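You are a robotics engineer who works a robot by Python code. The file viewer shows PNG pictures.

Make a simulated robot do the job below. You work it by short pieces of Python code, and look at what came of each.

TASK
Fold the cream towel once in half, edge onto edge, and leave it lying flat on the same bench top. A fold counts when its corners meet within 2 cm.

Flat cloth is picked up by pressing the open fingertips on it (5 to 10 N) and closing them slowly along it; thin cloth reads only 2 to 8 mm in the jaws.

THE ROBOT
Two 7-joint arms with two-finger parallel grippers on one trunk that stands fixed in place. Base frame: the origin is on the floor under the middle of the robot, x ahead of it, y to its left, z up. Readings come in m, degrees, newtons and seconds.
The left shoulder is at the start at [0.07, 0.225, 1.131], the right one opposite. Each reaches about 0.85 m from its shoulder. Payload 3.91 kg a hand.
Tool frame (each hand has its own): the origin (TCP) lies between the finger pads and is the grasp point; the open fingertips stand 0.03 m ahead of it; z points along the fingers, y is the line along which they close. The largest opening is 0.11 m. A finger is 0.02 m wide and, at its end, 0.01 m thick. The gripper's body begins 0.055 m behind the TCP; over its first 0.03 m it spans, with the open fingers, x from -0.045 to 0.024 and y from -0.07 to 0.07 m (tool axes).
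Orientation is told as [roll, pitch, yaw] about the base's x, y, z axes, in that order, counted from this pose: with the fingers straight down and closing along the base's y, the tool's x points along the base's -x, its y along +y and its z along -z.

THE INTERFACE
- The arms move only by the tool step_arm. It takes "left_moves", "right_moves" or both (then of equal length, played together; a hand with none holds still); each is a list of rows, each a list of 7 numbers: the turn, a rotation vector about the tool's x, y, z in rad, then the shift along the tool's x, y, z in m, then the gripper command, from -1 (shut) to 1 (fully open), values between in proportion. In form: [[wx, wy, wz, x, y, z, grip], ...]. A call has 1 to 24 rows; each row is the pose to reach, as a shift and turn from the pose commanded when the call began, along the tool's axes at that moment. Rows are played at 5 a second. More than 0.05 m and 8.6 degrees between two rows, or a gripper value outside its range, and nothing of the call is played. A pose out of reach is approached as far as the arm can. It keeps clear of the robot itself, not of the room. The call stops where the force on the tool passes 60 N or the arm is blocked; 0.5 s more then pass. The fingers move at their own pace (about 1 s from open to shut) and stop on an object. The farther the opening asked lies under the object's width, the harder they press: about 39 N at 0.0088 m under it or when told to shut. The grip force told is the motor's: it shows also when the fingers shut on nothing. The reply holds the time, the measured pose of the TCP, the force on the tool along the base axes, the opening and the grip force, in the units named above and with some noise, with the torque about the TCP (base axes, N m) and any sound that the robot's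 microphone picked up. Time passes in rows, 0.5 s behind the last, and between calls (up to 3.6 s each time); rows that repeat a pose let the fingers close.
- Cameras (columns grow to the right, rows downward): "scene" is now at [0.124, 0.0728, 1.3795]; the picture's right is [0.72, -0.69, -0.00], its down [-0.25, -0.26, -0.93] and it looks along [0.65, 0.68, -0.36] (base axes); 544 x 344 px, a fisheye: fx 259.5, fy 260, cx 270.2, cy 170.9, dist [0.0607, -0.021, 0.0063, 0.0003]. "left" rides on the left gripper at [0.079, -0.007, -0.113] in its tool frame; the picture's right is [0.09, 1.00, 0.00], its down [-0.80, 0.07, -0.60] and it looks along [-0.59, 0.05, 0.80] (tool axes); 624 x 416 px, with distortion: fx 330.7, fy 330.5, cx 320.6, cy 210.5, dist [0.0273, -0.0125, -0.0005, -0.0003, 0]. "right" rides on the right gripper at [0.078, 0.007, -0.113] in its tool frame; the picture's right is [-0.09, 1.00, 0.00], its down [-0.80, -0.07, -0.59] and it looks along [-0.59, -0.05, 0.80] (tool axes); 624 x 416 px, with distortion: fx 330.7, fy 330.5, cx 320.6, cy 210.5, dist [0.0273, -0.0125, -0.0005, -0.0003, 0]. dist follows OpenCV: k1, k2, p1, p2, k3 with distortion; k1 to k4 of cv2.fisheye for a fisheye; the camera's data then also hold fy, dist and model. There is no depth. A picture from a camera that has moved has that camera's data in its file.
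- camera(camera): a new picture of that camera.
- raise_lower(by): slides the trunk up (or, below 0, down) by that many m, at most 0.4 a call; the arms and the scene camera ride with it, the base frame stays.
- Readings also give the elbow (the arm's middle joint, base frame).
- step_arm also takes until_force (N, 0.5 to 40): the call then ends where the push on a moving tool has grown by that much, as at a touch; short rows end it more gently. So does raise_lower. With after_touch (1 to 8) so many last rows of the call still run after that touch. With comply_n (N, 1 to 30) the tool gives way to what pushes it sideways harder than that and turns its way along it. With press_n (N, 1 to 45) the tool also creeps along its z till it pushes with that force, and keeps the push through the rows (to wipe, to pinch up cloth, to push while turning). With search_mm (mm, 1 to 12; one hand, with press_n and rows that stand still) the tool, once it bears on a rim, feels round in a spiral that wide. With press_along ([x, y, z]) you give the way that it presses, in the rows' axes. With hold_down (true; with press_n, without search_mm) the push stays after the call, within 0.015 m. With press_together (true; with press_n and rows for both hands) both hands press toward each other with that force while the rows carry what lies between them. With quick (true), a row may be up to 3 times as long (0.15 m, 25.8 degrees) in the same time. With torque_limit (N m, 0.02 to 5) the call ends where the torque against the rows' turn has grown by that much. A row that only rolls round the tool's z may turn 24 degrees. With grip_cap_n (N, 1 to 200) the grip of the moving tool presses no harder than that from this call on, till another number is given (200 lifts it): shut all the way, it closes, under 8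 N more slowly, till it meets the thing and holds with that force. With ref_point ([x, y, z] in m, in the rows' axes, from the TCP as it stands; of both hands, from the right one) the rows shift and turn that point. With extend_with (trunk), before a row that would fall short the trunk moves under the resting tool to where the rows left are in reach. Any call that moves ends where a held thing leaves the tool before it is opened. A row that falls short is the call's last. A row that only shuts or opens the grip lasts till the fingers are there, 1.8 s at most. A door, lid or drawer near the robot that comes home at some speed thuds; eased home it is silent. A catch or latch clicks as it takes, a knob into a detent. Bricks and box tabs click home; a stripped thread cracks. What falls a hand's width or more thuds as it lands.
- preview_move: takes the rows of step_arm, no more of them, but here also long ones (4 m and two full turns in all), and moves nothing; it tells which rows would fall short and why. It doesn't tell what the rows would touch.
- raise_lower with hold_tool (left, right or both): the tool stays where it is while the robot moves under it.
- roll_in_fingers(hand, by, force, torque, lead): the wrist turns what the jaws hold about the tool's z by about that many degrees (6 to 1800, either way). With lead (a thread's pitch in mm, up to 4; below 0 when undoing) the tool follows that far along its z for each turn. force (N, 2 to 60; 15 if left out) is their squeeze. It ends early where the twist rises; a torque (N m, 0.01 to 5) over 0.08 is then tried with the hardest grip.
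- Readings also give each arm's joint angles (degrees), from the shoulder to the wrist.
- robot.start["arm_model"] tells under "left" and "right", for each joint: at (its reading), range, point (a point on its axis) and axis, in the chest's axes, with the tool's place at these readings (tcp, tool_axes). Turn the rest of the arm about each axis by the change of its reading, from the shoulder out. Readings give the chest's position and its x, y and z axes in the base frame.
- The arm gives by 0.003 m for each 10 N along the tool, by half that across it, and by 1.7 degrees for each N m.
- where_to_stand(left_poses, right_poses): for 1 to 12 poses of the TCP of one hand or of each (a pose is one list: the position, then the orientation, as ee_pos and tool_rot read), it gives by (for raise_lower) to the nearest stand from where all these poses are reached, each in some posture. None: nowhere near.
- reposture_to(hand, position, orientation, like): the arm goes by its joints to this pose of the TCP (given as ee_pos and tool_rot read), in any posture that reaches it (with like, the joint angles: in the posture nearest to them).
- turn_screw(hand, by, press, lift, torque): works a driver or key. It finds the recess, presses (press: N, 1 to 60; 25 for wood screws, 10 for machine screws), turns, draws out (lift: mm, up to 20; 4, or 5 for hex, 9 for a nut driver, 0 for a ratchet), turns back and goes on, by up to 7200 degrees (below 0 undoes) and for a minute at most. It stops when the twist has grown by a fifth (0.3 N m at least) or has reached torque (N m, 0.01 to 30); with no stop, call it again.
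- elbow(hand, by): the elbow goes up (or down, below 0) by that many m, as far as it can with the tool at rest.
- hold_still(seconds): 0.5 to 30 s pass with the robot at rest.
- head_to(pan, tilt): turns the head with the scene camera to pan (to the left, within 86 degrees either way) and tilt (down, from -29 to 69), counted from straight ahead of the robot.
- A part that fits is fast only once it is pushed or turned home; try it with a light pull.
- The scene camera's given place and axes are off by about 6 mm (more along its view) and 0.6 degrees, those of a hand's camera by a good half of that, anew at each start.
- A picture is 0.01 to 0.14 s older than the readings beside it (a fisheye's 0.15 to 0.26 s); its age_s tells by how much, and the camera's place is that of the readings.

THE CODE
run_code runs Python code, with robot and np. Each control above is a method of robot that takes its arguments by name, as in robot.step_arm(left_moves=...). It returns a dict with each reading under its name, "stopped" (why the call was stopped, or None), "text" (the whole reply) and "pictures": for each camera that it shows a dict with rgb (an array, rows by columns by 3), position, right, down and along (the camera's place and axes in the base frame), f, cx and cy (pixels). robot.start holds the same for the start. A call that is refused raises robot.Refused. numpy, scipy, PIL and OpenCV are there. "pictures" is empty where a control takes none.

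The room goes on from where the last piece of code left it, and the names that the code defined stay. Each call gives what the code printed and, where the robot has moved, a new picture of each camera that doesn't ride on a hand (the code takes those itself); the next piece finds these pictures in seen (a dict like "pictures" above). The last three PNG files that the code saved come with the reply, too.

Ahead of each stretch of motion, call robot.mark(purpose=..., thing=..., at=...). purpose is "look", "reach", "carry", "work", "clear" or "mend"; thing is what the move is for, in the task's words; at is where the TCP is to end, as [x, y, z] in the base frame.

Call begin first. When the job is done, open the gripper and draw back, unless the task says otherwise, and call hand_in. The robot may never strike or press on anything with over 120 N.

Request:
begin()

```text
The code runs in /workdir/runs/start0.
time_s: 0.0
left_ee_pos: [0.5241, 0.3488, 1.0732]
left_tool_rot: [-0.1, 0.1, 0.0]
left_contact_force: [-0.1, -0.3, 0.0]
left_moment: [-0.02, 0.0, -0.01]
left_opening: 0.11
left_gripper_force: 0.1
left_joint angles: [145.4, 35.7, -145.0, 80.4, -83.8, 43.6, 115.5]
left_elbow: [0.2252, 0.3915, 1.3285]
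right_ee_pos: [0.5057, -0.0768, 1.0975]
right_tool_rot: [-0.1, 0.0, 0.0]
right_contact_force: [-0.1, 0.1, -0.2]
right_moment: [-0.04, -0.01, 0.01]
right_opening: 0.1102
right_gripper_force: 0.1
right_joint angles: [138.1, 12.5, -119.0, 81.2, -83.7, 48.1, 149.1]
right_elbow: [0.2751, -0.2738, 1.3483]
trunk travel left (down, up): [-0.626, 0.314]
chest position: [0.0049, 0.0008, 1.1312]
chest axes: [[1.0, 0.0002, -0.0043], [-0.0002, 1.0, -0.0011], [0.0043, 0.0011, 1.0]]
head pan, tilt: [46.3, 20.7]
at 0 s; pictures: scene
```

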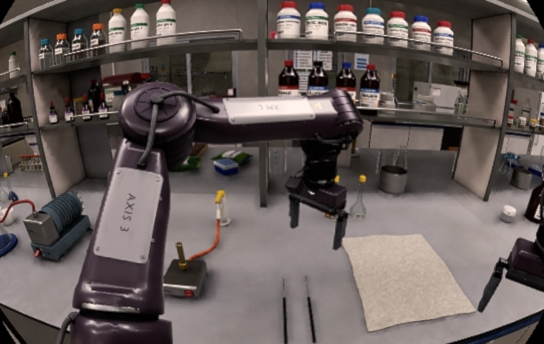

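```python
from PIL import Image
import pprint
s=robot.start
for k,v in s.items():
    if k not in('pictures',): print(k, ':', v if k!='text' else '')
P={}
for c in ['scene','left','right']:
    r=robot.camera(camera=c)
    p=r['pictures'][c]; P[c]=p
    print(c,{k:v for k,v in p.items() if k!='rgb'})
    im=Image.fromarray(p['rgb']); im=im.resize((im.width*2,im.height*2),Image.LANCZOS); im.save(f'{c}0.png')
```

```text
stopped : None
text : 
time_s : 0.0
left_ee_pos : [0.5241, 0.3488, 1.0732]
left_tool_rot : [-0.1, 0.1, 0.0]
left_contact_force : [-0.1, -0.3, 0.0]
left_moment : [-0.02, 0.0, -0.01]
left_opening : 0.11
left_gripper_force : 0.1
left_joint angles : [145.4, 35.7, -145.0, 80.4, -83.8, 43.6, 115.5]
left_elbow : [0.2252, 0.3915, 1.3285]
right_ee_pos : [0.5057, -0.0768, 1.0975]
right_tool_rot : [-0.1, 0.0, 0.0]
right_contact_force : [-0.1, 0.1, -0.2]
right_moment : [-0.04, -0.01, 0.01]
right_opening : 0.1102
right_gripper_force : 0.1
right_joint angles : [138.1, 12.5, -119.0, 81.2, -83.7, 48.1, 149.1]
right_elbow : [0.2751, -0.2738, 1.3483]
trunk travel left (down, up) : [-0.626, 0.314]
chest position : [0.0049, 0.0008, 1.1312]
chest axes : [[1.0, 0.0002, -0.0043], [-0.0002, 1.0, -0.0011], [0.0043, 0.0011, 1.0]]
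head pan, tilt : [46.3, 20.7]
arm_model : {'left': {'at': [145.38, 35.73, -144.96, 80.37, -83.83, 43.56, 115.54], 'range': [[-66.0, 170.0], [-23.0, 147.0], [-147.0, 147.0], [2.0, 144.0], [-84.0, 84.0], [-115.0, 115.0], [-172.0, 172.0]], 'point': [[0.0651, 0.1537, 0.0007], [0.0651, 0.2237, 0.0007], [0.1064, 0.2762, 0.0611], [0.2199, 0.3894, 0.1982], [0.491, 0.2993, 0.1918], [0.5137, 0.346, 0.1377], [0.5141, 0.3461, 0.0827]], 'axis': [[0.0, -1.0, -0.0011], [-0.8254, -0.0006, 0.5646], [-0.4583, -0.5832, -0.6707], [0.204, 0.6654, -0.718], [-0.3071, -0.6529, -0.6923], [-0.9023, 0.4312, -0.0064], [-0.0077, -0.0013, 1.0]], 'slides': [False, False, False, False, False, False, False], 'tcp': [0.5151, 0.3463, -0.0523], 'tool_axes': [[-1.0, 0.0, -0.0077], [0.0, 1.0, 0.0013], [0.0077, 0.0013, -1.0]]}, 'right': {'at': [138.08, 12.47, -119.05, 81.22, -83.72, 48.07, 149.07], 'range': [[-66.0, 170.0], [-23.0, 147.0], [-147.0, 147.0], [2.0, 144.0], [-84.0, 84.0], [-115.0, 115.0], [-172.0, 172.0]], 'point': [[0.0651, -0.1563, 0.0003], [0.0651, -0.2263, 0.0002], [0.1235, -0.2458, 0.0658], [0.2696, -0.2743, 0.2153], [0.4467, -0.0501, 0.2111], [0.495, -0.0787, 0.1613], [0.4954, -0.0787, 0.1063]], 'axis': [[0.0, -1.0, -0.0011], [0.747, 0.0008, -0.6649], [0.6492, -0.2168, 0.7291], [-0.5833, 0.4733, 0.6601], [0.567, -0.3447, 0.7481], [0.5143, 0.8576, 0.0053], [0.0081, 0.0013, -1.0]], 'slides': [False, False, False, False, False, False, False], 'tcp': [0.4965, -0.0785, -0.0287], 'tool_axes': [[-1.0, 0.0004, -0.0081], [0.0004, 1.0, 0.0013], [0.0081, 0.0013, -1.0]]}}
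scene {'position': array([0.124 , 0.0728, 1.3795]), 'right': array([ 0.7225, -0.6913, -0.0023]), 'down': array([-0.2482, -0.2562, -0.9342]), 'along': array([ 0.6453,  0.6756, -0.3567]), 'f': 259.5, 'cx': 270.2, 'cy': 170.9, 'fy': 260.0, 'dist': array([ 0.0607, -0.021 ,  0.0063,  0.0003]), 'model': 'fisheye', 'age_s': 0.17}
left {'position': array([0.4468, 0.3429, 1.1868]), 'right': array([-8.89e-02,  9.96e-01, -8.00e-04]), 'down': array([0.8003, 0.0719, 0.5953]), 'along': array([ 0.593 ,  0.0522, -0.8035]), 'f': 330.7, 'cx': 320.6, 'cy': 210.5, 'fy': 330.5, 'dist': array([ 0.0273, -0.0125, -0.0005, -0.0003,  0.    ]), 'model': 'radial', 'age_s': 0.028}
right {'position': array([ 0.4278, -0.0683,  1.2095]), 'right': array([ 8.710e-02,  9.962e-01, -9.000e-04]), 'down': array([ 0.8013, -0.0695,  0.5943]), 'along': array([ 0.592 , -0.0524, -0.8042]), 'f': 330.7, 'cx': 320.6, 'cy': 210.5, 'fy': 330.5, 'dist': array([ 0.0273, -0.0125, -0.0005, -0.0003,  0.    ]), 'model': 'radial', 'age_s': 0.036}
at 0 s; pictures: scene0.png, left0.png, right0.png
```

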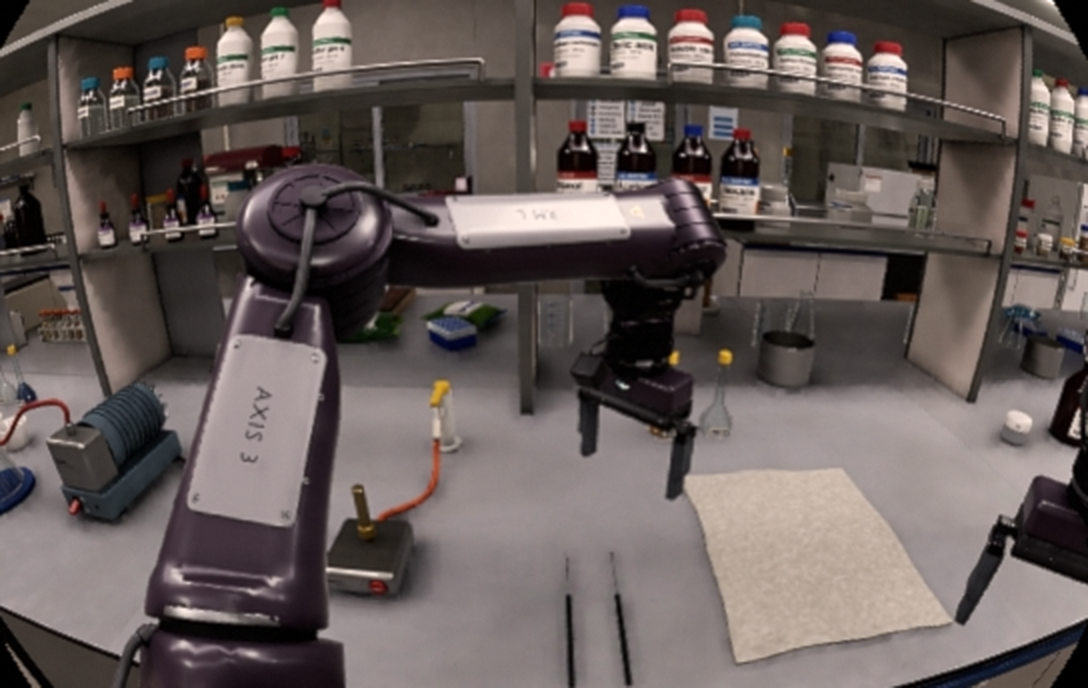

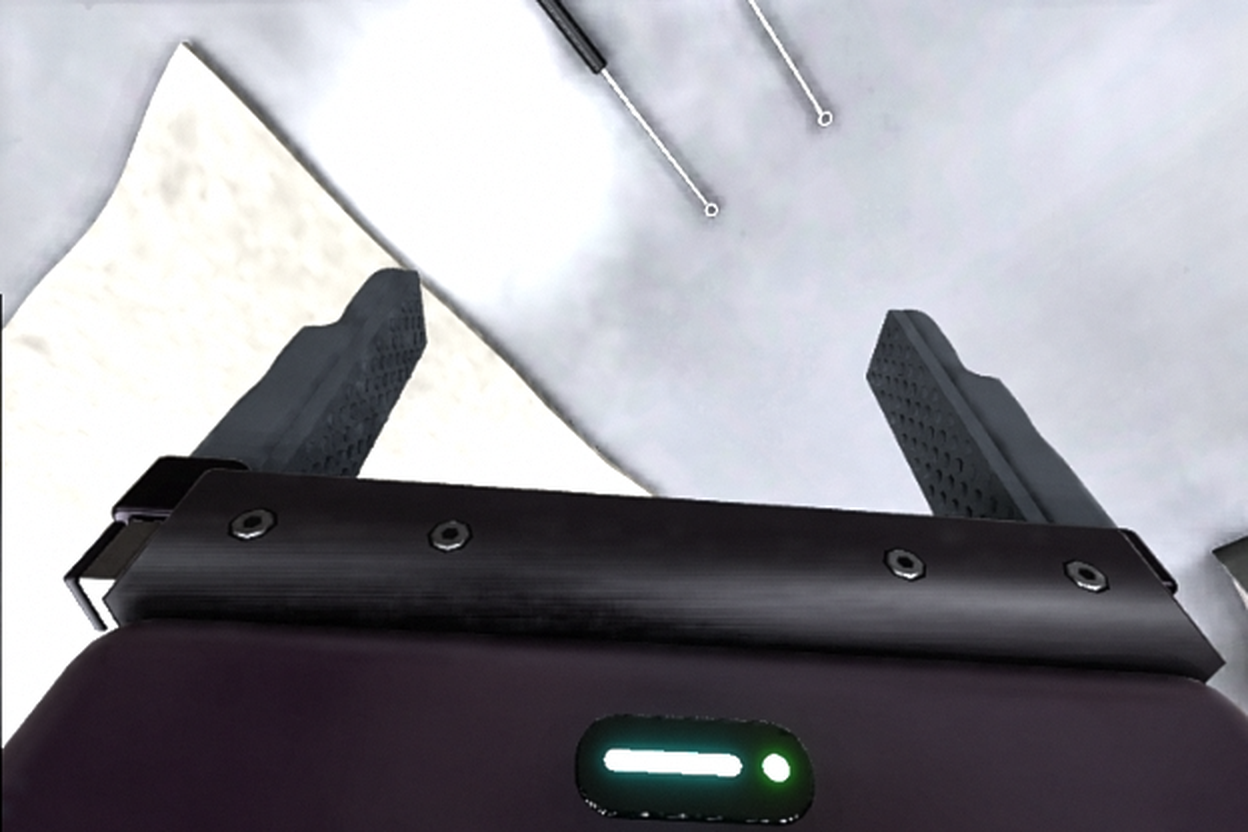

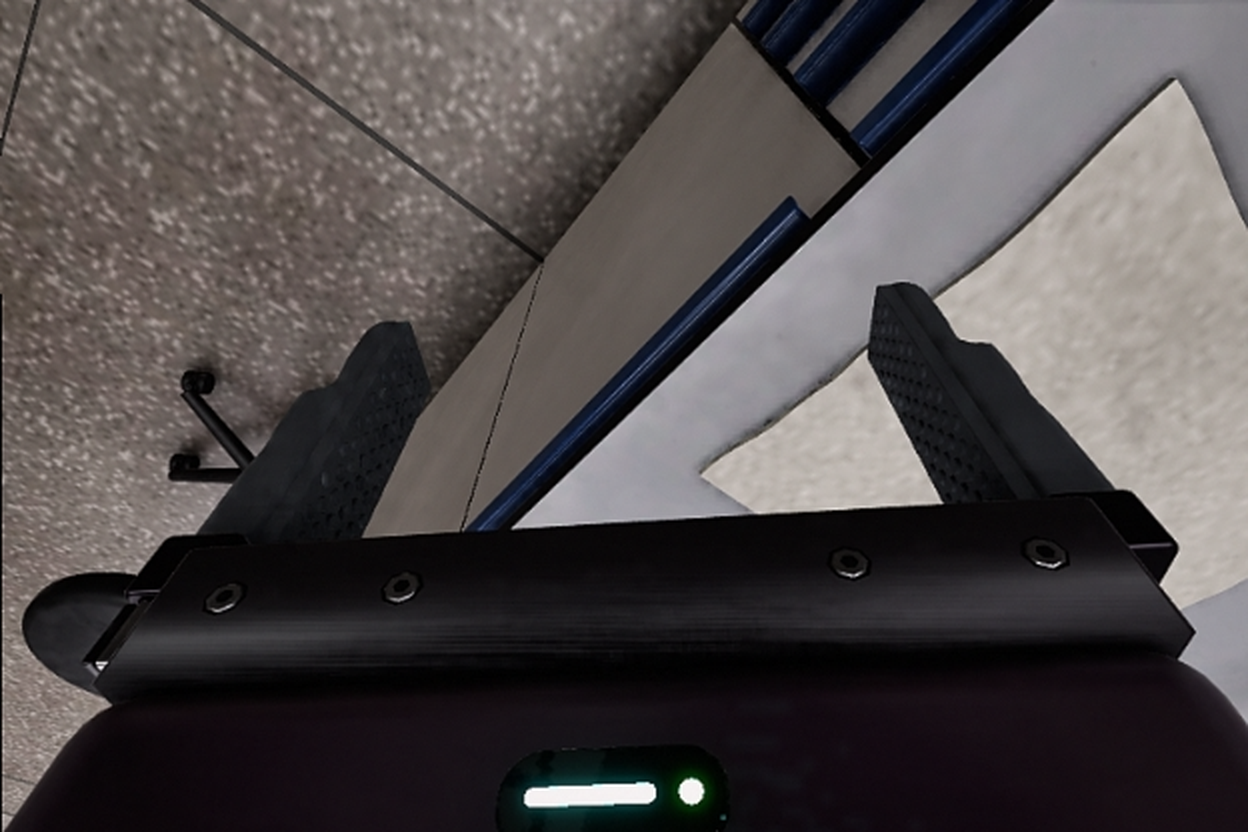

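```python
import cv2
def ray(p,u,v):
    K=np.array([[p['f'],0,p['cx']],[0,p.get('fy',p['f']),p['cy']],[0,0,1.]])
    pt=np.array([[[u,v]]],float)
    if p['model']=='fisheye': n=cv2.fisheye.undistortPoints(pt,K,np.array(p['dist'],float).reshape(4,1))[0,0]
    else: n=cv2.undistortPoints(pt,K,np.array(p['dist'],float))[0,0]
    d=n[0]*np.array(p['right'])+n[1]*np.array(p['down'])+np.array(p['along'])
    return np.array(p['position']),d/np.linalg.norm(d)
def proj(p,X):
    X=np.atleast_2d(np.array(X,float))-p['position']
    C=np.stack([X@p['right'],X@p['down'],X@p['along']],1)
    K=np.array([[p['f'],0,p['cx']],[0,p.get('fy',p['f']),p['cy']],[0,0,1.]])
    if p['model']=='fisheye': o=cv2.fisheye.projectPoints(C.reshape(-1,1,3),np.zeros(3),np.zeros(3),K,np.array(p['dist'],float).reshape(4,1))[0]
    else: o=cv2.projectPoints(C.reshape(-1,1,3),np.zeros(3),np.zeros(3),K,np.array(p['dist'],float))[0]
    return o.reshape(-1,2)
def tri(rs):
    A=np.zeros((3,3));b=np.zeros(3)
    for o,d in rs:
        M=np.eye(3)-np.outer(d,d);A+=M;b+=M@o
    X=np.linalg.solve(A,b)
    return X,[round(float(np.linalg.norm((np.eye(3)-np.outer(d,d))@(X-o))),4) for o,d in rs]
def onz(p,u,v,z):
    o,d=ray(p,u,v);return o+d*(z-o[2])/d[2]
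h=lambda a:(a[0]/2-.25,a[1]/2-.25)
print(tri([ray(P['scene'],*h((738,662))),ray(P['left'],*h((184,42))),ray(P['right'],*h((1175,78)))]))
print(tri([ray(P['left'],*h((184,42))),ray(P['right'],*h((1175,78)))]))
print(tri([ray(P['scene'],*h((952,623))),ray(P['right'],*h((700,473)))]))
print('loop1',tri([ray(P['scene'],*h((612,553))),ray(P['left'],*h((711,210)))]))
print('loop2',tri([ray(P['scene'],*h((567,556))),ray(P['left'],*h((825,118)))]))
im=Image.fromarray(P['scene']['rgb']).crop((320,210,500,344)).resize((1080,804),Image.BICUBIC);im.save('crop.png')
```

```text
(array([0.5024672 , 0.16161813, 0.88047093]), [0.0023, 0.0022, 0.0002])
(array([0.50184878, 0.16256292, 0.87911664]), [0.0007, 0.0007])
(array([ 0.7184451 , -0.05475707,  0.87753546]), [0.0006, 0.0006])
loop1 (array([0.55000312, 0.38331951, 0.87787369]), [0.0015, 0.0015])
loop2 (array([0.50747842, 0.42710356, 0.87255307]), [0.002, 0.002])
at 0 s; pictures: crop.png
```

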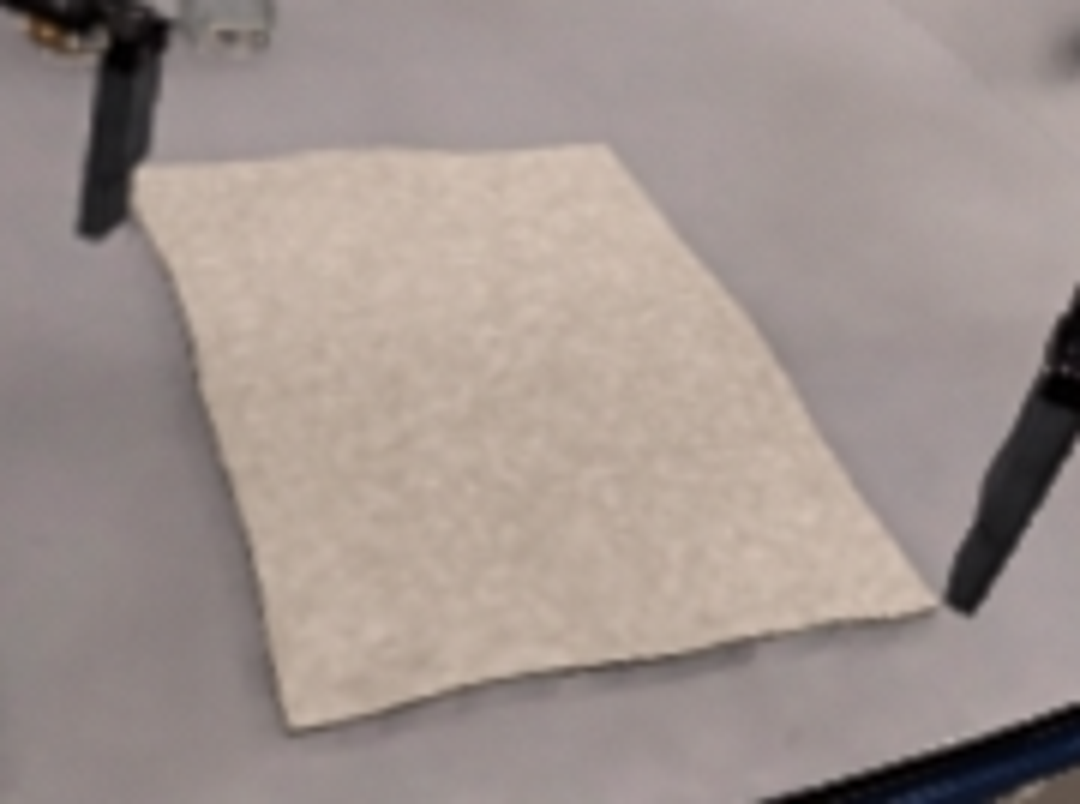

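```python
c=lambda a:(320+(a[0]+.5)/6-.5,210+(a[1]+.5)/6-.5)
ZT=0.878
C={n:onz(P['scene'],*c(a),ZT) for n,a in dict(NL=(289,730),NR=(940,606),FR=(609,144),FL=(130,170)).items()}
for n in C: print(n,C[n].round(4))
for a,b in [('NL','NR'),('NR','FR'),('FR','FL'),('FL','NL'),('NL','FR'),('NR','FL')]:
    d=C[b]-C[a];print(a,b,np.linalg.norm(d).round(4),np.degrees(np.arctan2(d[1],d[0])).round(1))
def topview(p,z=ZT,x0=0.2,x1=1.3,y0=-0.4,y1=0.7,res=0.001,grid=True):
    xs=np.arange(x1,x0,-res);ys=np.arange(y1,y0,-res)
    X,Y=np.meshgrid(xs,ys,indexing='ij')
    pts=np.stack([X.ravel(),Y.ravel(),np.full(X.size,z)],1)
    uv=proj(p,pts).astype(np.float32)
    front=((pts-p['position'])@p['along'])>0.02
    uv[~front]=-10
    im=cv2.remap(np.ascontiguousarray(p['rgb']),uv[:,0].reshape(X.shape),uv[:,1].reshape(X.shape),cv2.INTER_CUBIC)
    if grid:
        for x in np.arange(np.ceil(x0*10)/10,x1,0.1):
            r=int(round((x1-x)/res));cv2.line(im,(0,r),(im.shape[1],r),(0,255,255),1);cv2.putText(im,f'x{x:.1f}',(2,r-3),0,0.45,(255,255,0),1)
        for y in np.arange(np.ceil(y0*10)/10,y1,0.1):
            r=int(round((y1-y)/res));cv2.line(im,(r,0),(r,im.shape[0]),(0,255,255),1);cv2.putText(im,f'y{y:.1f}',(r+2,12),0,0.45,(255,255,0),1)
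    return im
Image.fromarray(topview(P['scene'])).save('top.png')
Image.fromarray(topview(P['left'])).save('topl.png')
Image.fromarray(topview(P['right'])).save('topr.png')
```

```text
NL [0.5041 0.162  0.878 ]
NR [ 0.7219 -0.0552  0.878 ]
FR [0.9854 0.1983 0.878 ]
FL [0.7712 0.4109 0.878 ]
NL NR 0.3076 -44.9
NR FR 0.3657 43.9
FR FL 0.3018 135.2
FL NL 0.3651 -137.0
NL FR 0.4827 4.3
NR FL 0.4687 84.0
at 0 s; pictures: top.png, topl.png, topr.png
```

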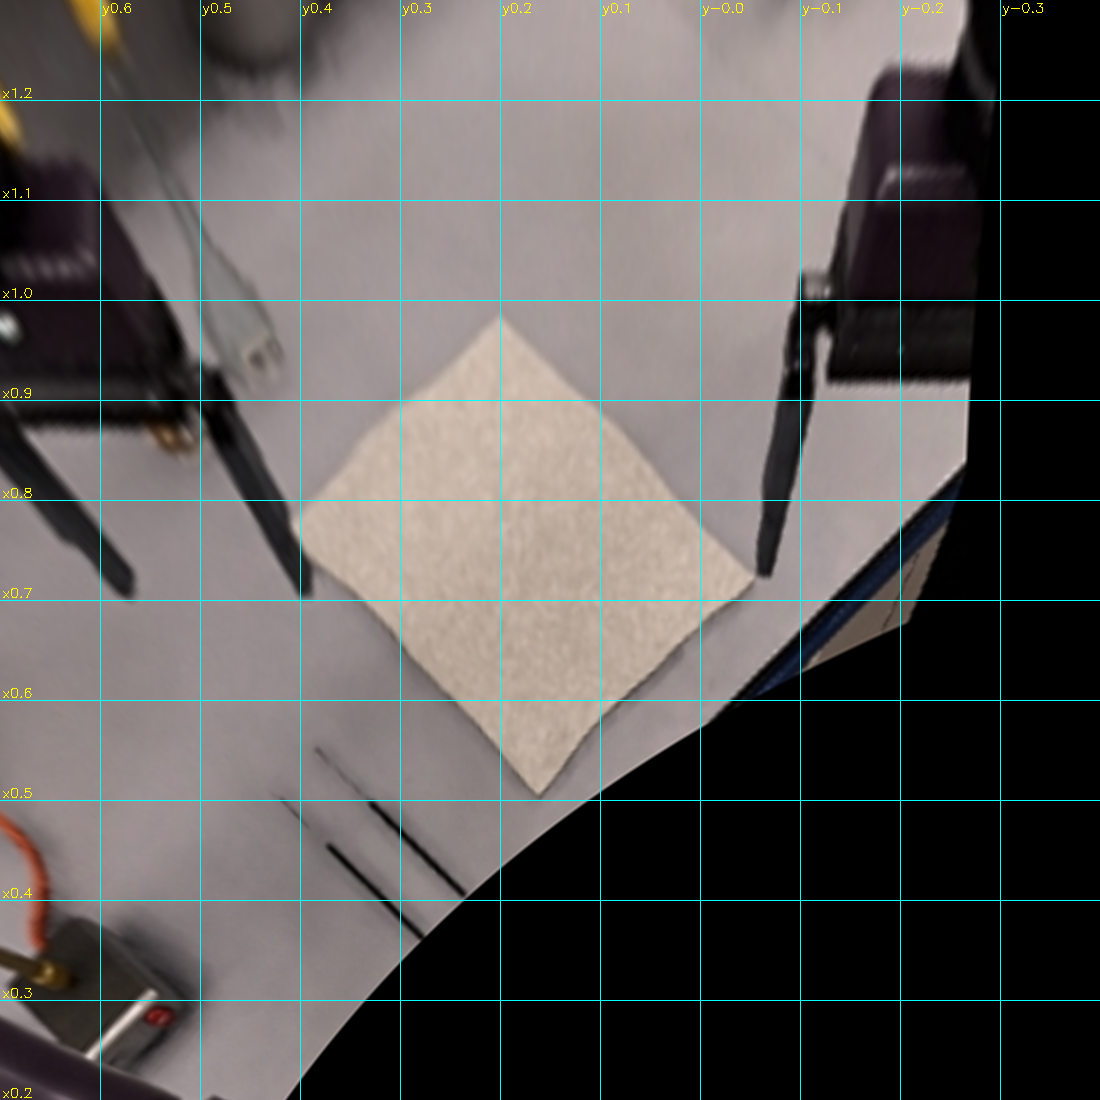

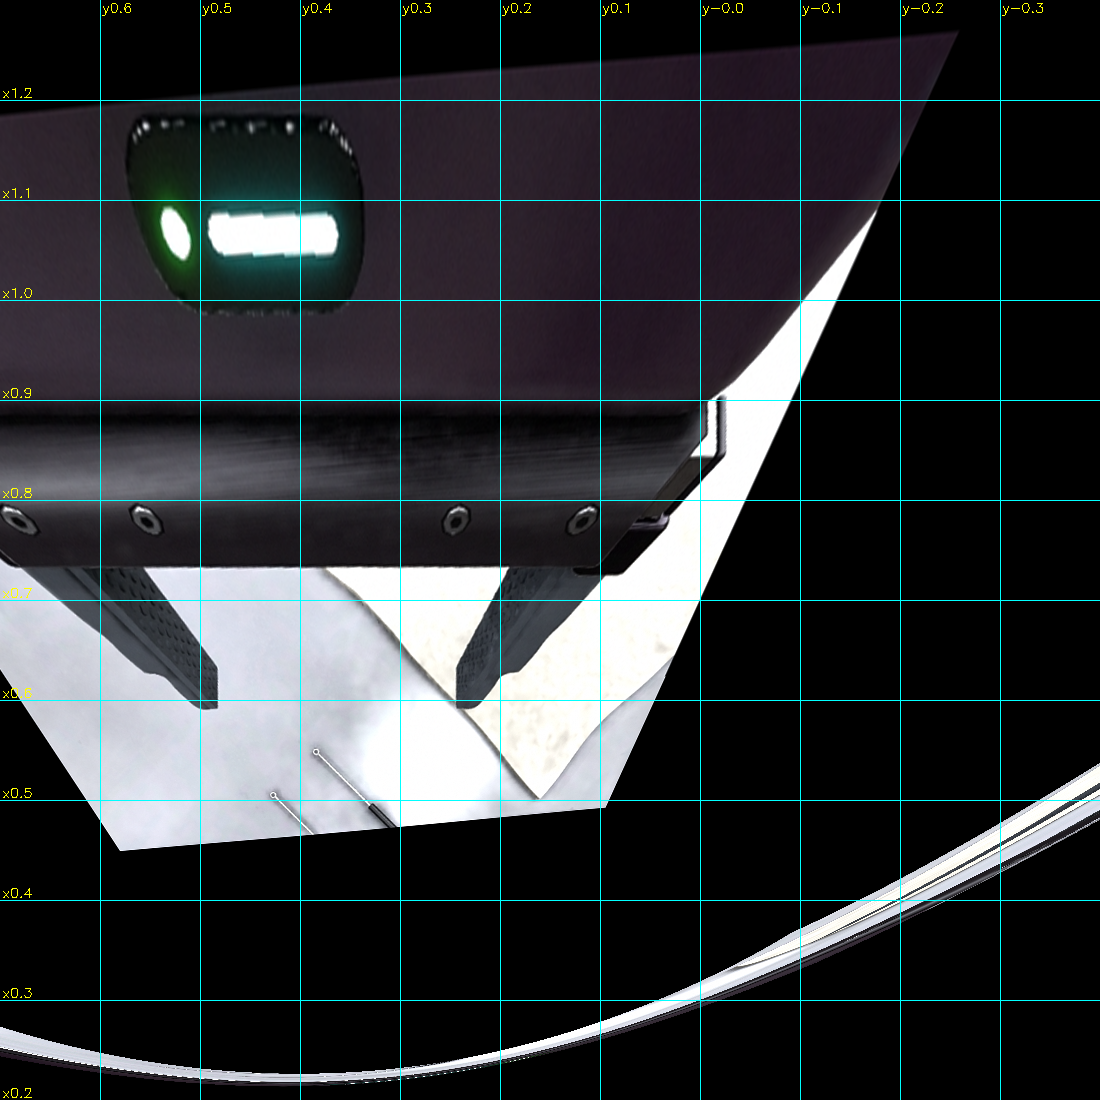

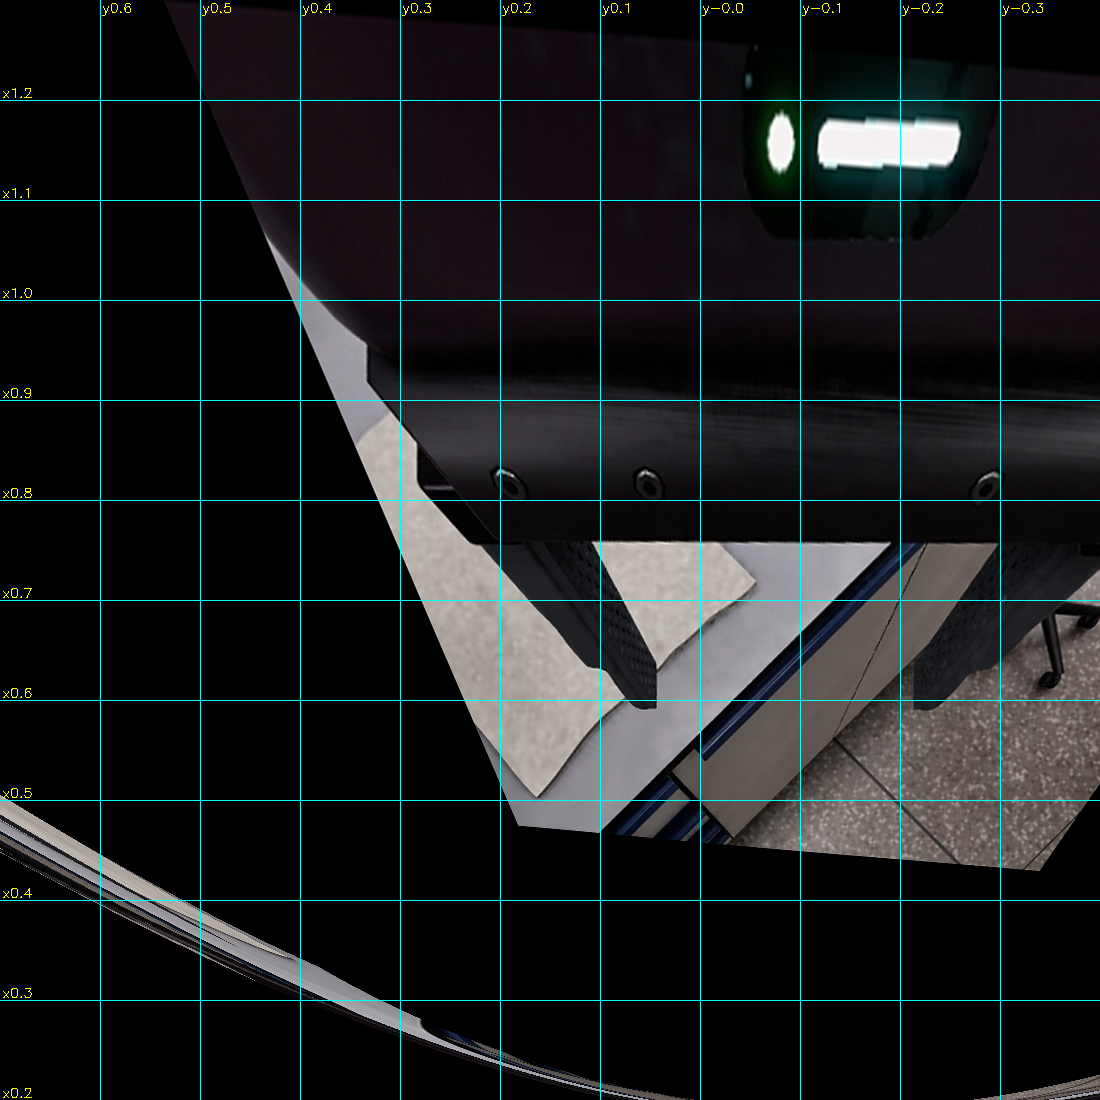

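```python
from scipy.spatial.transform import Rotation as R
R0=np.array([[-1,0,0],[0,1,0],[0,0,-1.]])
def Rof(rpy): return R.from_euler('xyz',rpy,degrees=True).as_matrix()@R0
def rpyof(M): return R.from_matrix(M@R0.T).as_euler('xyz',degrees=True)
def Rtool(az,tilt,roll=0):
    # fingers lean by tilt toward azimuth az; closing axis horizontal if roll=0
    return R.from_euler('z',az,degrees=True).as_matrix()@R.from_euler('y',-tilt,degrees=True).as_matrix()@R0@R.from_euler('z',roll,degrees=True).as_matrix()
SH={'left':np.array([.07,.225]),'right':np.array([.07,-.225])}
def wts(hand,poses):
    r=robot.where_to_stand(**{hand+'_poses':[list(map(float,list(p)+list(rpyof(M)))) for p,M in poses]})
    return r
r=wts('left',[(np.array([.6,.3,.91]),Rtool(0,0))]);print(r)
for hand,az in [('left',10),('right',25)]:
  for tilt in [0,15,30,45,60,75]:
    lo,hi=.4,1.0
    for i in range(7):
        m=(lo+hi)/2
        M=Rtool(az,tilt)
        tip=np.r_[SH[hand]+m*np.array([np.cos(np.radians(az)),np.sin(np.radians(az))]),.88]
        r=wts(hand,[(tip-.03*M[:,2],M)])
        if r.get('by') is not None: lo=m;by=r['by']
        else: hi=m
    print(hand,tilt,round(lo,3),by)
```

```text
{'stopped': None, 'text': 'by: 0.0', 'by': 0.0, 'pictures': {}}
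left 0 0.625 0.0
left 15 0.681 0.0
left 30 0.733 0.0
left 45 0.78 -0.1
left 60 0.817 -0.1
left 75 0.841 -0.2
right 0 0.616 -0.1
right 15 0.681 0.0
right 30 0.733 0.0
right 45 0.78 -0.1
right 60 0.817 -0.1
right 75 0.841 -0.2
at 0 s; pictures: scene
```

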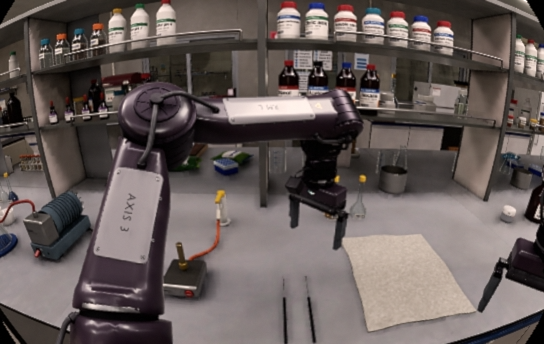

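```python
from scipy.spatial.transform import Slerp
U=np.array([1,-1,0])/2**.5; V=np.array([1,1,0])/2**.5; Z=np.array([0,0,1.])
uv=lambda p:np.array([p@U,p@V,p[2]])
xyz=lambda u,v,z:u*U+v*V+z*Z
def rot(ax,deg): return R.from_rotvec(np.array(ax,float)*np.radians(deg)).as_matrix()
ST={k:robot.start[k] for k in robot.start}
def pose(hand): return np.array(ST[hand+'_ee_pos']),Rof(ST[hand+'_tool_rot'])
def tip(hand):
    p,M=pose(hand);return p+.03*M[:,2]
def G(w): return float(np.clip(w/.11*2-1,-1,1))
def rows(hand,way,base=None):
    # way: list of (fingertip midpoint, rotation, grip)
    p0,M0=base if base is not None else pose(hand)
    out=[]
    for t,M,g in way:
        p=t-.03*M[:,2]
        out.append([float(x) for x in np.r_[R.from_matrix(M0.T@M).as_rotvec(),M0.T@(p-p0),g]])
    return out
NL=np.array([.502,.1625,.878]);NR=np.array([.7185,-.0548,.878])
print(uv(NL),uv(NR))
X=np.array([1.,0,0]);Y=np.array([0,1.,0])
ML=rot(X,-8)@rot(Z,-90)@R0
MR=rot(Y,-22)@R0
print(ML.round(2),MR.round(2),rpyof(ML),rpyof(MR))
def lean(M,deg): return rot(U,deg)@M   # fingers toward +v
print(lean(R0,30)[:,2])
gl=NL+X*.066; gr=NR+Y*.066
def plan(g,M,t1,t2,yaw=0):
    u,v,z=uv(g);u2=u-.066
    M2=rot(Z,yaw)@M
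    return [(g+Z*.05,M,0),(g,M,0),(xyz(u-.02,v-.02,z+.12),lean(M,t1/3),-1),(xyz(u2,.44,z+.35),lean(M2,t1),-1),(xyz(u2,.53,z+.23),lean(M2,(t1+t2)/2),-1),(xyz(u2,.635,z+.13),lean(M2,t2),-1),(xyz(u2,.56,z+.09),lean(M2,t2/2),-1),(xyz(u2,.49,z),M,-1)]
for t1,t2 in [(15,35),(25,40)]:
    r=robot.preview_move(left_moves=rows('left',plan(gl,ML,t1,t2)),right_moves=rows('right',plan(gr,MR,t1,t2)))
    print(r['text'])
```

```text
[0.24006275 0.46987246 0.878     ] [0.54680567 0.46930677 0.878     ]
[[-0.    1.    0.  ]
 [ 0.99  0.   -0.14]
 [-0.14 -0.   -0.99]] [[-0.93  0.    0.37]
 [ 0.    1.    0.  ]
 [-0.37  0.   -0.93]] [  0.  -8. -90.] [  0. -22.   0.]
[ 0.35355339  0.35355339 -0.8660254 ]
every row is in reach
every row is in reach
at 0 s; pictures: scene
```

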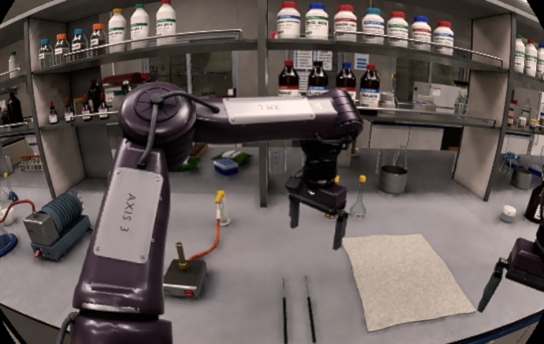

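```python
def ease(s): return s*s*(3-2*s)
def seg(t0,M0,g0,t1,M1,g1,n,f=ease):
    sl=Slerp([0,1],R.from_matrix([M0,M1]))
    return [(t0+(t1-t0)*f(i/n),sl(f(i/n)).as_matrix(),g0+(g1-g0)*f(i/n)) for i in range(1,n+1)]
def upd(r):
    for k in r:
        if k not in('pictures','text'): ST[k]=r[k]
    print('t',r.get('time_s'),'stopped',r.get('stopped'))
    for hd in('left','right'):
        print(hd,'tip',tip(hd).round(4),'uv',uv(tip(hd))[:2].round(4),'rot',ST[hd+'_tool_rot'],'F',ST[hd+'_contact_force'],'open',ST[hd+'_opening'],'gf',ST[hd+'_gripper_force'],'q',ST[hd+'_joint angles'])
    return r
def snap(cams=('left','right','scene'),k=2):
    for c in cams:
        p=robot.camera(camera=c)['pictures'][c];P[c]=p
        im=Image.fromarray(p['rgb']);im.resize((im.width*k,im.height*k),Image.LANCZOS).save(c+'.png')
P0=dict(P)
W0=.055
hl=NL+X*.0445+Z*.045; hr=NR+Y*.0445+Z*.045
wl=seg(tip('left'),pose('left')[1],1,hl,ML,G(W0),17)
wr=seg(tip('right'),pose('right')[1],1,hr,MR,G(W0),17)
a=dict(left_moves=rows('left',wl),right_moves=rows('right',wr))
pv=robot.preview_move(**a)['text'];print(pv)
if pv.startswith('every row'):
    robot.mark(purpose='reach',thing='near corners of the cream towel',at=[float(x) for x in hl-.03*ML[:,2]])
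    r=upd(robot.step_arm(**a))
    snap()
```

```text
every row is in reach
t 5.2 stopped None
left tip [0.5471 0.16   0.9242] uv [0.2737 0.5   ] rot [0.1, -8.2, -90.0] F [-0.3, -0.2, 0.6] open 0.0552 gf 0.0 q [124.7, 30.4, -126.7, 89.3, -64.8, 33.9, 58.0]
right tip [ 0.7163 -0.0117  0.9238] uv [0.5148 0.4983] rot [0.1, -22.0, -0.1] F [-0.5, -0.1, -0.5] open 0.055 gf 0.0 q [107.5, -7.5, -121.9, 39.8, -65.0, 20.2, 143.3]
at 5 s; pictures: scene, left.png, right.png, scene.png
```

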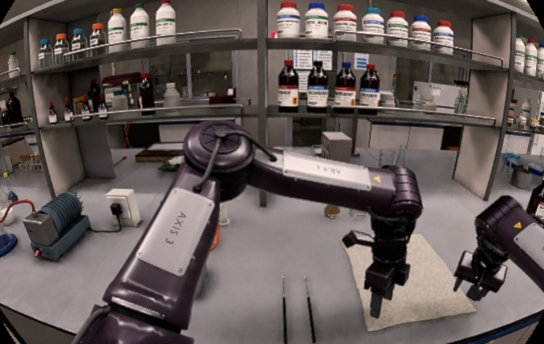

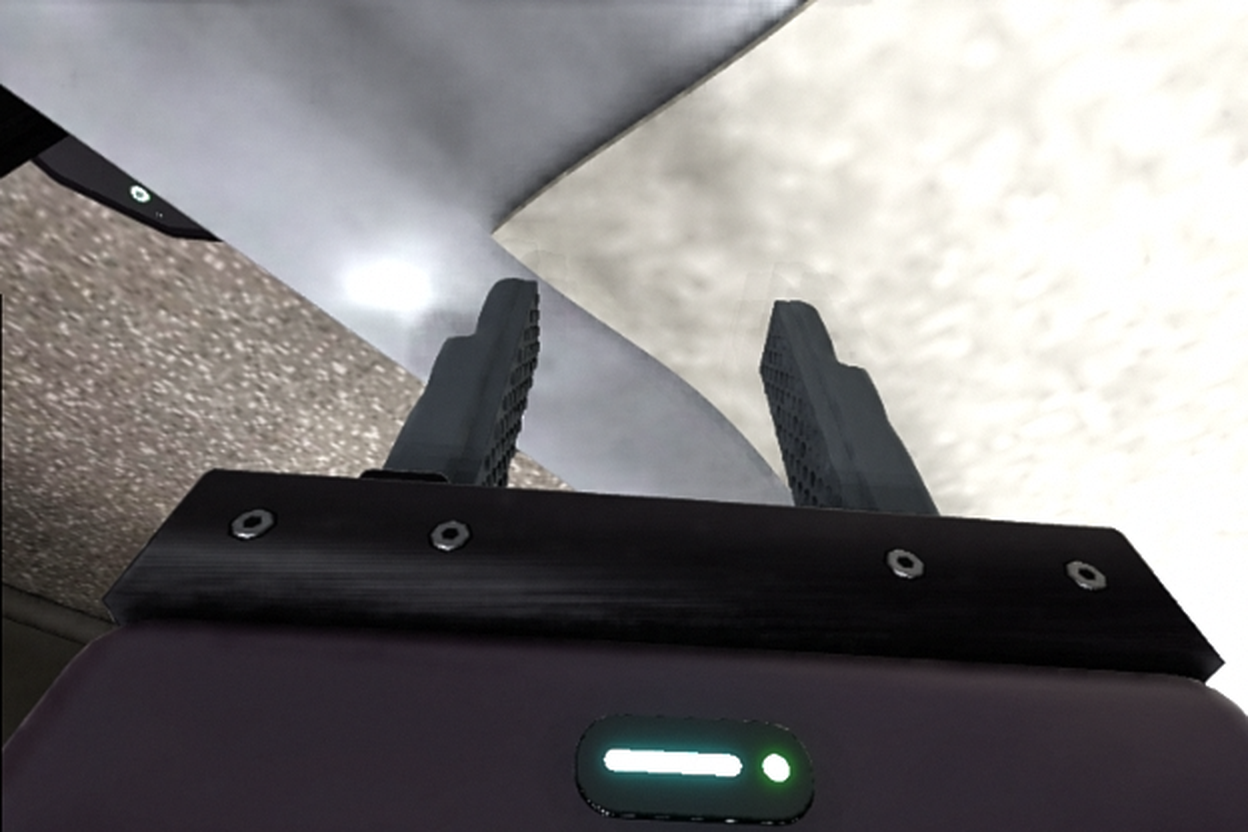

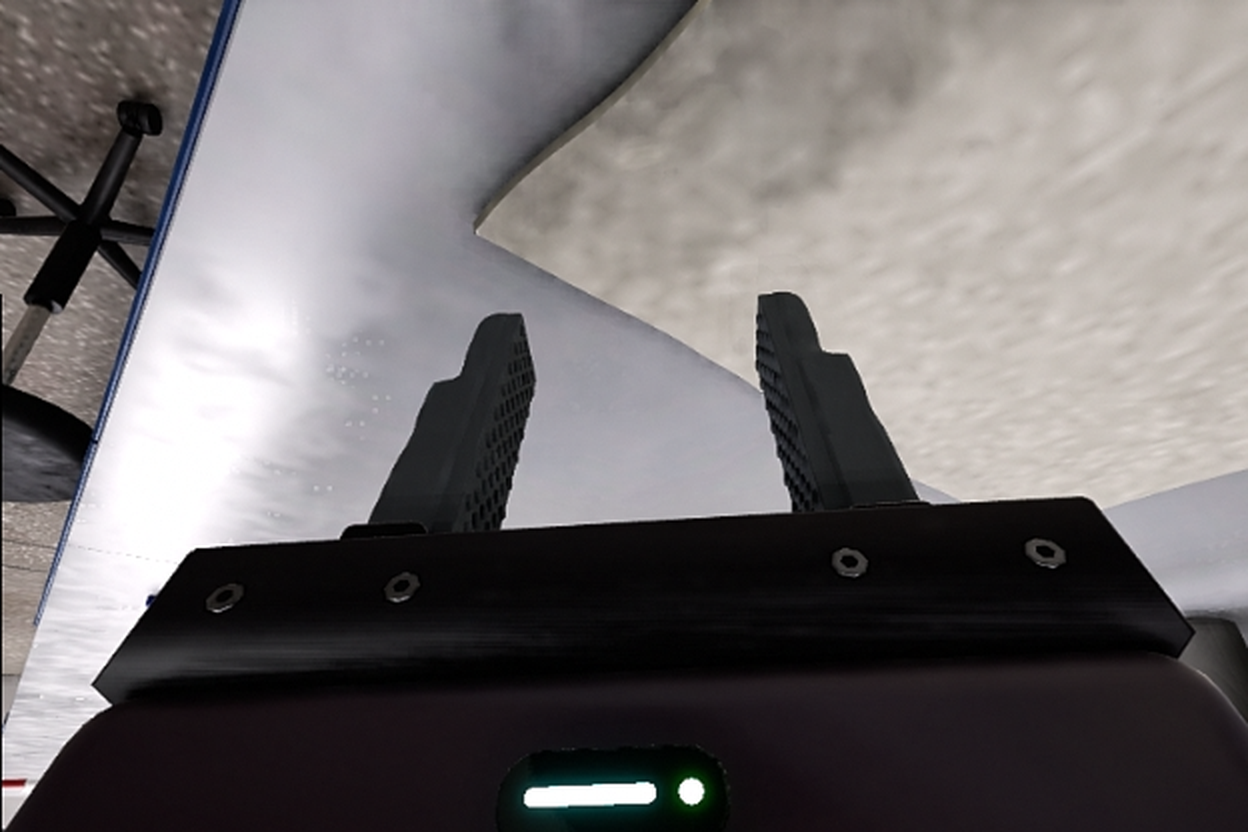

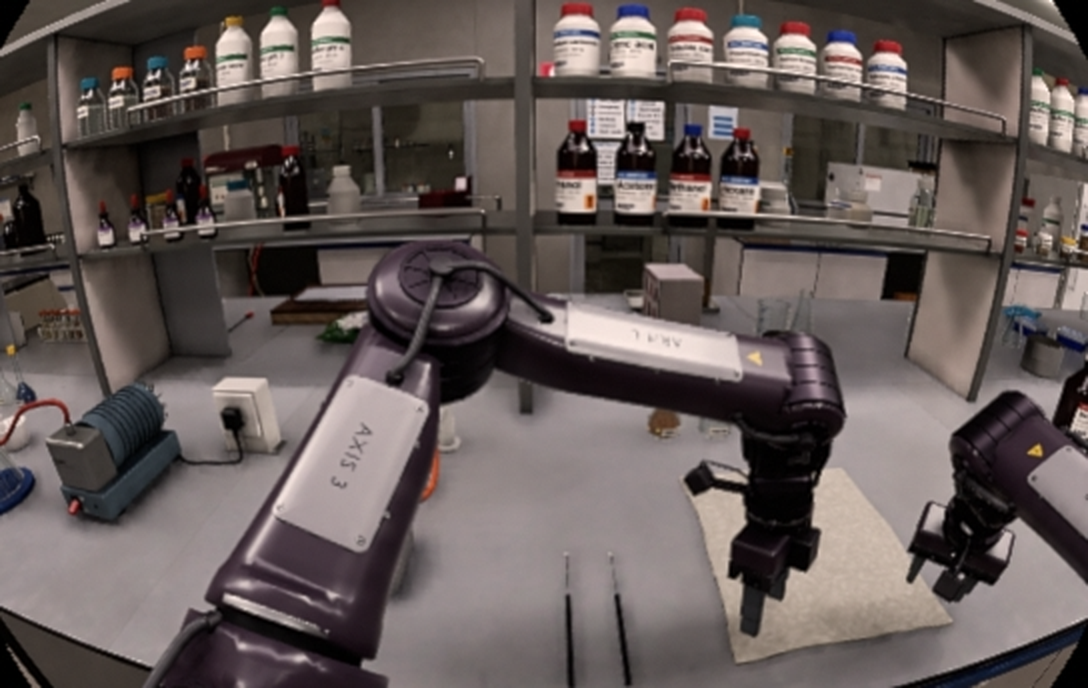

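```python
P1=dict(P)
print(tri([ray(P0['left'],*h((184,42))),ray(P0['right'],*h((1175,78))),ray(P['left'],*h((491,235)))]))
print(tri([ray(P0['right'],*h((700,473))),ray(P['right'],*h((476,234))),ray(P0['scene'],*h((952,623)))]))
print(onz(P['left'],*h((491,235)),.878),onz(P['right'],*h((476,234)),.878))
a=topview(P['left'],x0=.45,x1=.70,y0=.04,y1=.29,res=.0004);b=topview(P['right'],x0=.6,x1=.85,y0=-.12,y1=.13,res=.0004)
Image.fromarray(np.hstack([a,b[:a.shape[0]]])).save('top.png')
```

```text
(array([0.50197625, 0.16162341, 0.88013079]), [0.0017, 0.0004, 0.0016])
(array([ 0.71448104, -0.05517596,  0.88299945]), [0.0011, 0.0028, 0.0022])
[0.50193882 0.15871083 0.878     ] [ 0.72184136 -0.05931992  0.878     ]
at 5 s; pictures: top.png
```

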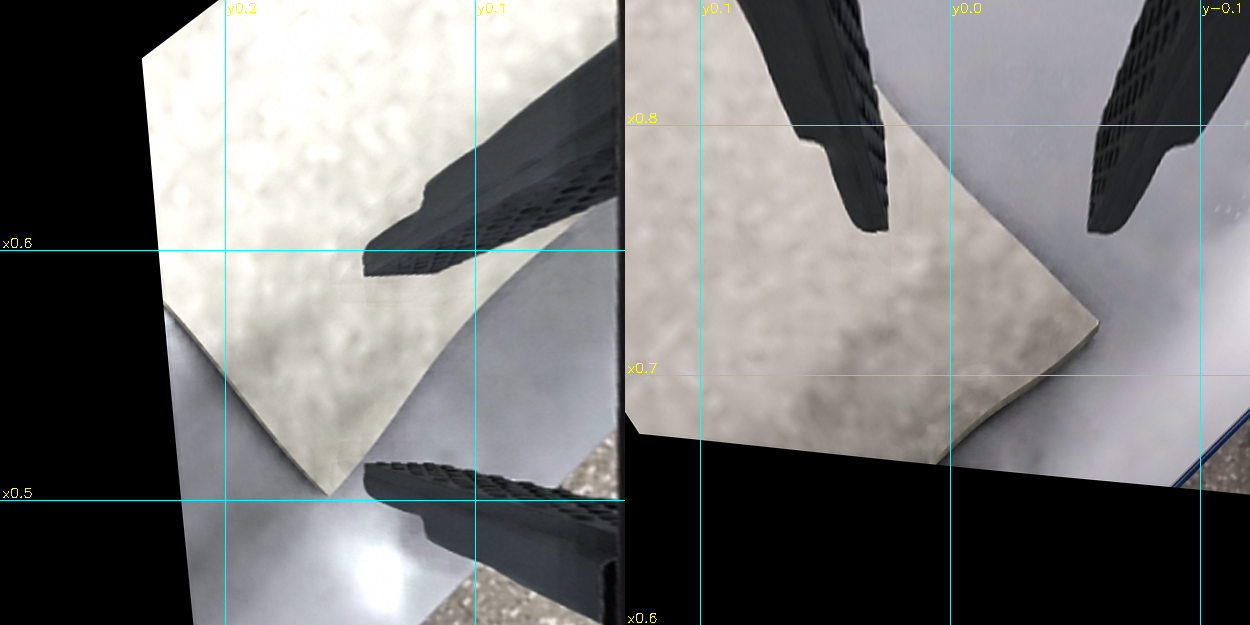

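```python
robot.mark(purpose='look',thing='cream towel',at=[float(x) for x in ST['left_ee_pos']])
r=upd(robot.head_to(pan=12,tilt=38))
tl=np.array([.5465,.157,.877]);tr=np.array([.722,-.0115,.8795])
lin=lambda s:s
wl=seg(tip('left'),pose('left')[1],G(W0),tl,ML,G(W0),10,lin)
wr=seg(tip('right'),pose('right')[1],G(W0),tr,MR,G(W0),10,lin)
a=dict(left_moves=rows('left',wl),right_moves=rows('right',wr))
pv=robot.preview_move(**a)['text'];print(pv)
if pv.startswith('every row'):
    robot.mark(purpose='reach',thing='near corners of the cream towel',at=[float(x) for x in tl-.03*ML[:,2]])
    r=upd(robot.step_arm(until_force=3,**a))
    snap()
```

```text
t 6.6 stopped None
left tip [0.5464 0.1629 0.9252] uv [0.2711 0.5015] rot [0.1, -8.2, -90.0] F [0.3, 0.6, 1.0] open 0.0552 gf 0.0 q [124.7, 30.5, -126.7, 89.4, -64.9, 33.9, 58.0]
right tip [ 0.717  -0.0114  0.9247] uv [0.5151 0.4989] rot [0.1, -22.0, 0.0] F [-1.4, 0.1, -0.5] open 0.055 gf 0.0 q [107.5, -7.7, -122.0, 39.5, -65.0, 20.3, 143.2]
every row is in reach
t 9.1 stopped stopped in row 10 (left hand): the force on the tool changed by as much as was asked; the commanded pose now lies on the row's line, as far along as the tool got
left tip [0.5457 0.1572 0.8853] uv [0.2747 0.497 ] rot [-0.3, -7.8, -89.9] F [0.4, -1.8, 1.5] open 0.0552 gf 0.0 q [119.8, 30.2, -126.6, 89.4, -62.3, 29.8, 59.1]
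right tip [ 0.7207 -0.0096  0.8866] uv [0.5164 0.5028] rot [0.1, -22.1, -0.1] F [0.9, -0.6, 1.3] open 0.055 gf 0.1 q [103.1, -8.3, -122.3, 37.5, -62.7, 17.9, 142.9]
at 9 s; pictures: scene, left.png, right.png, scene.png
```

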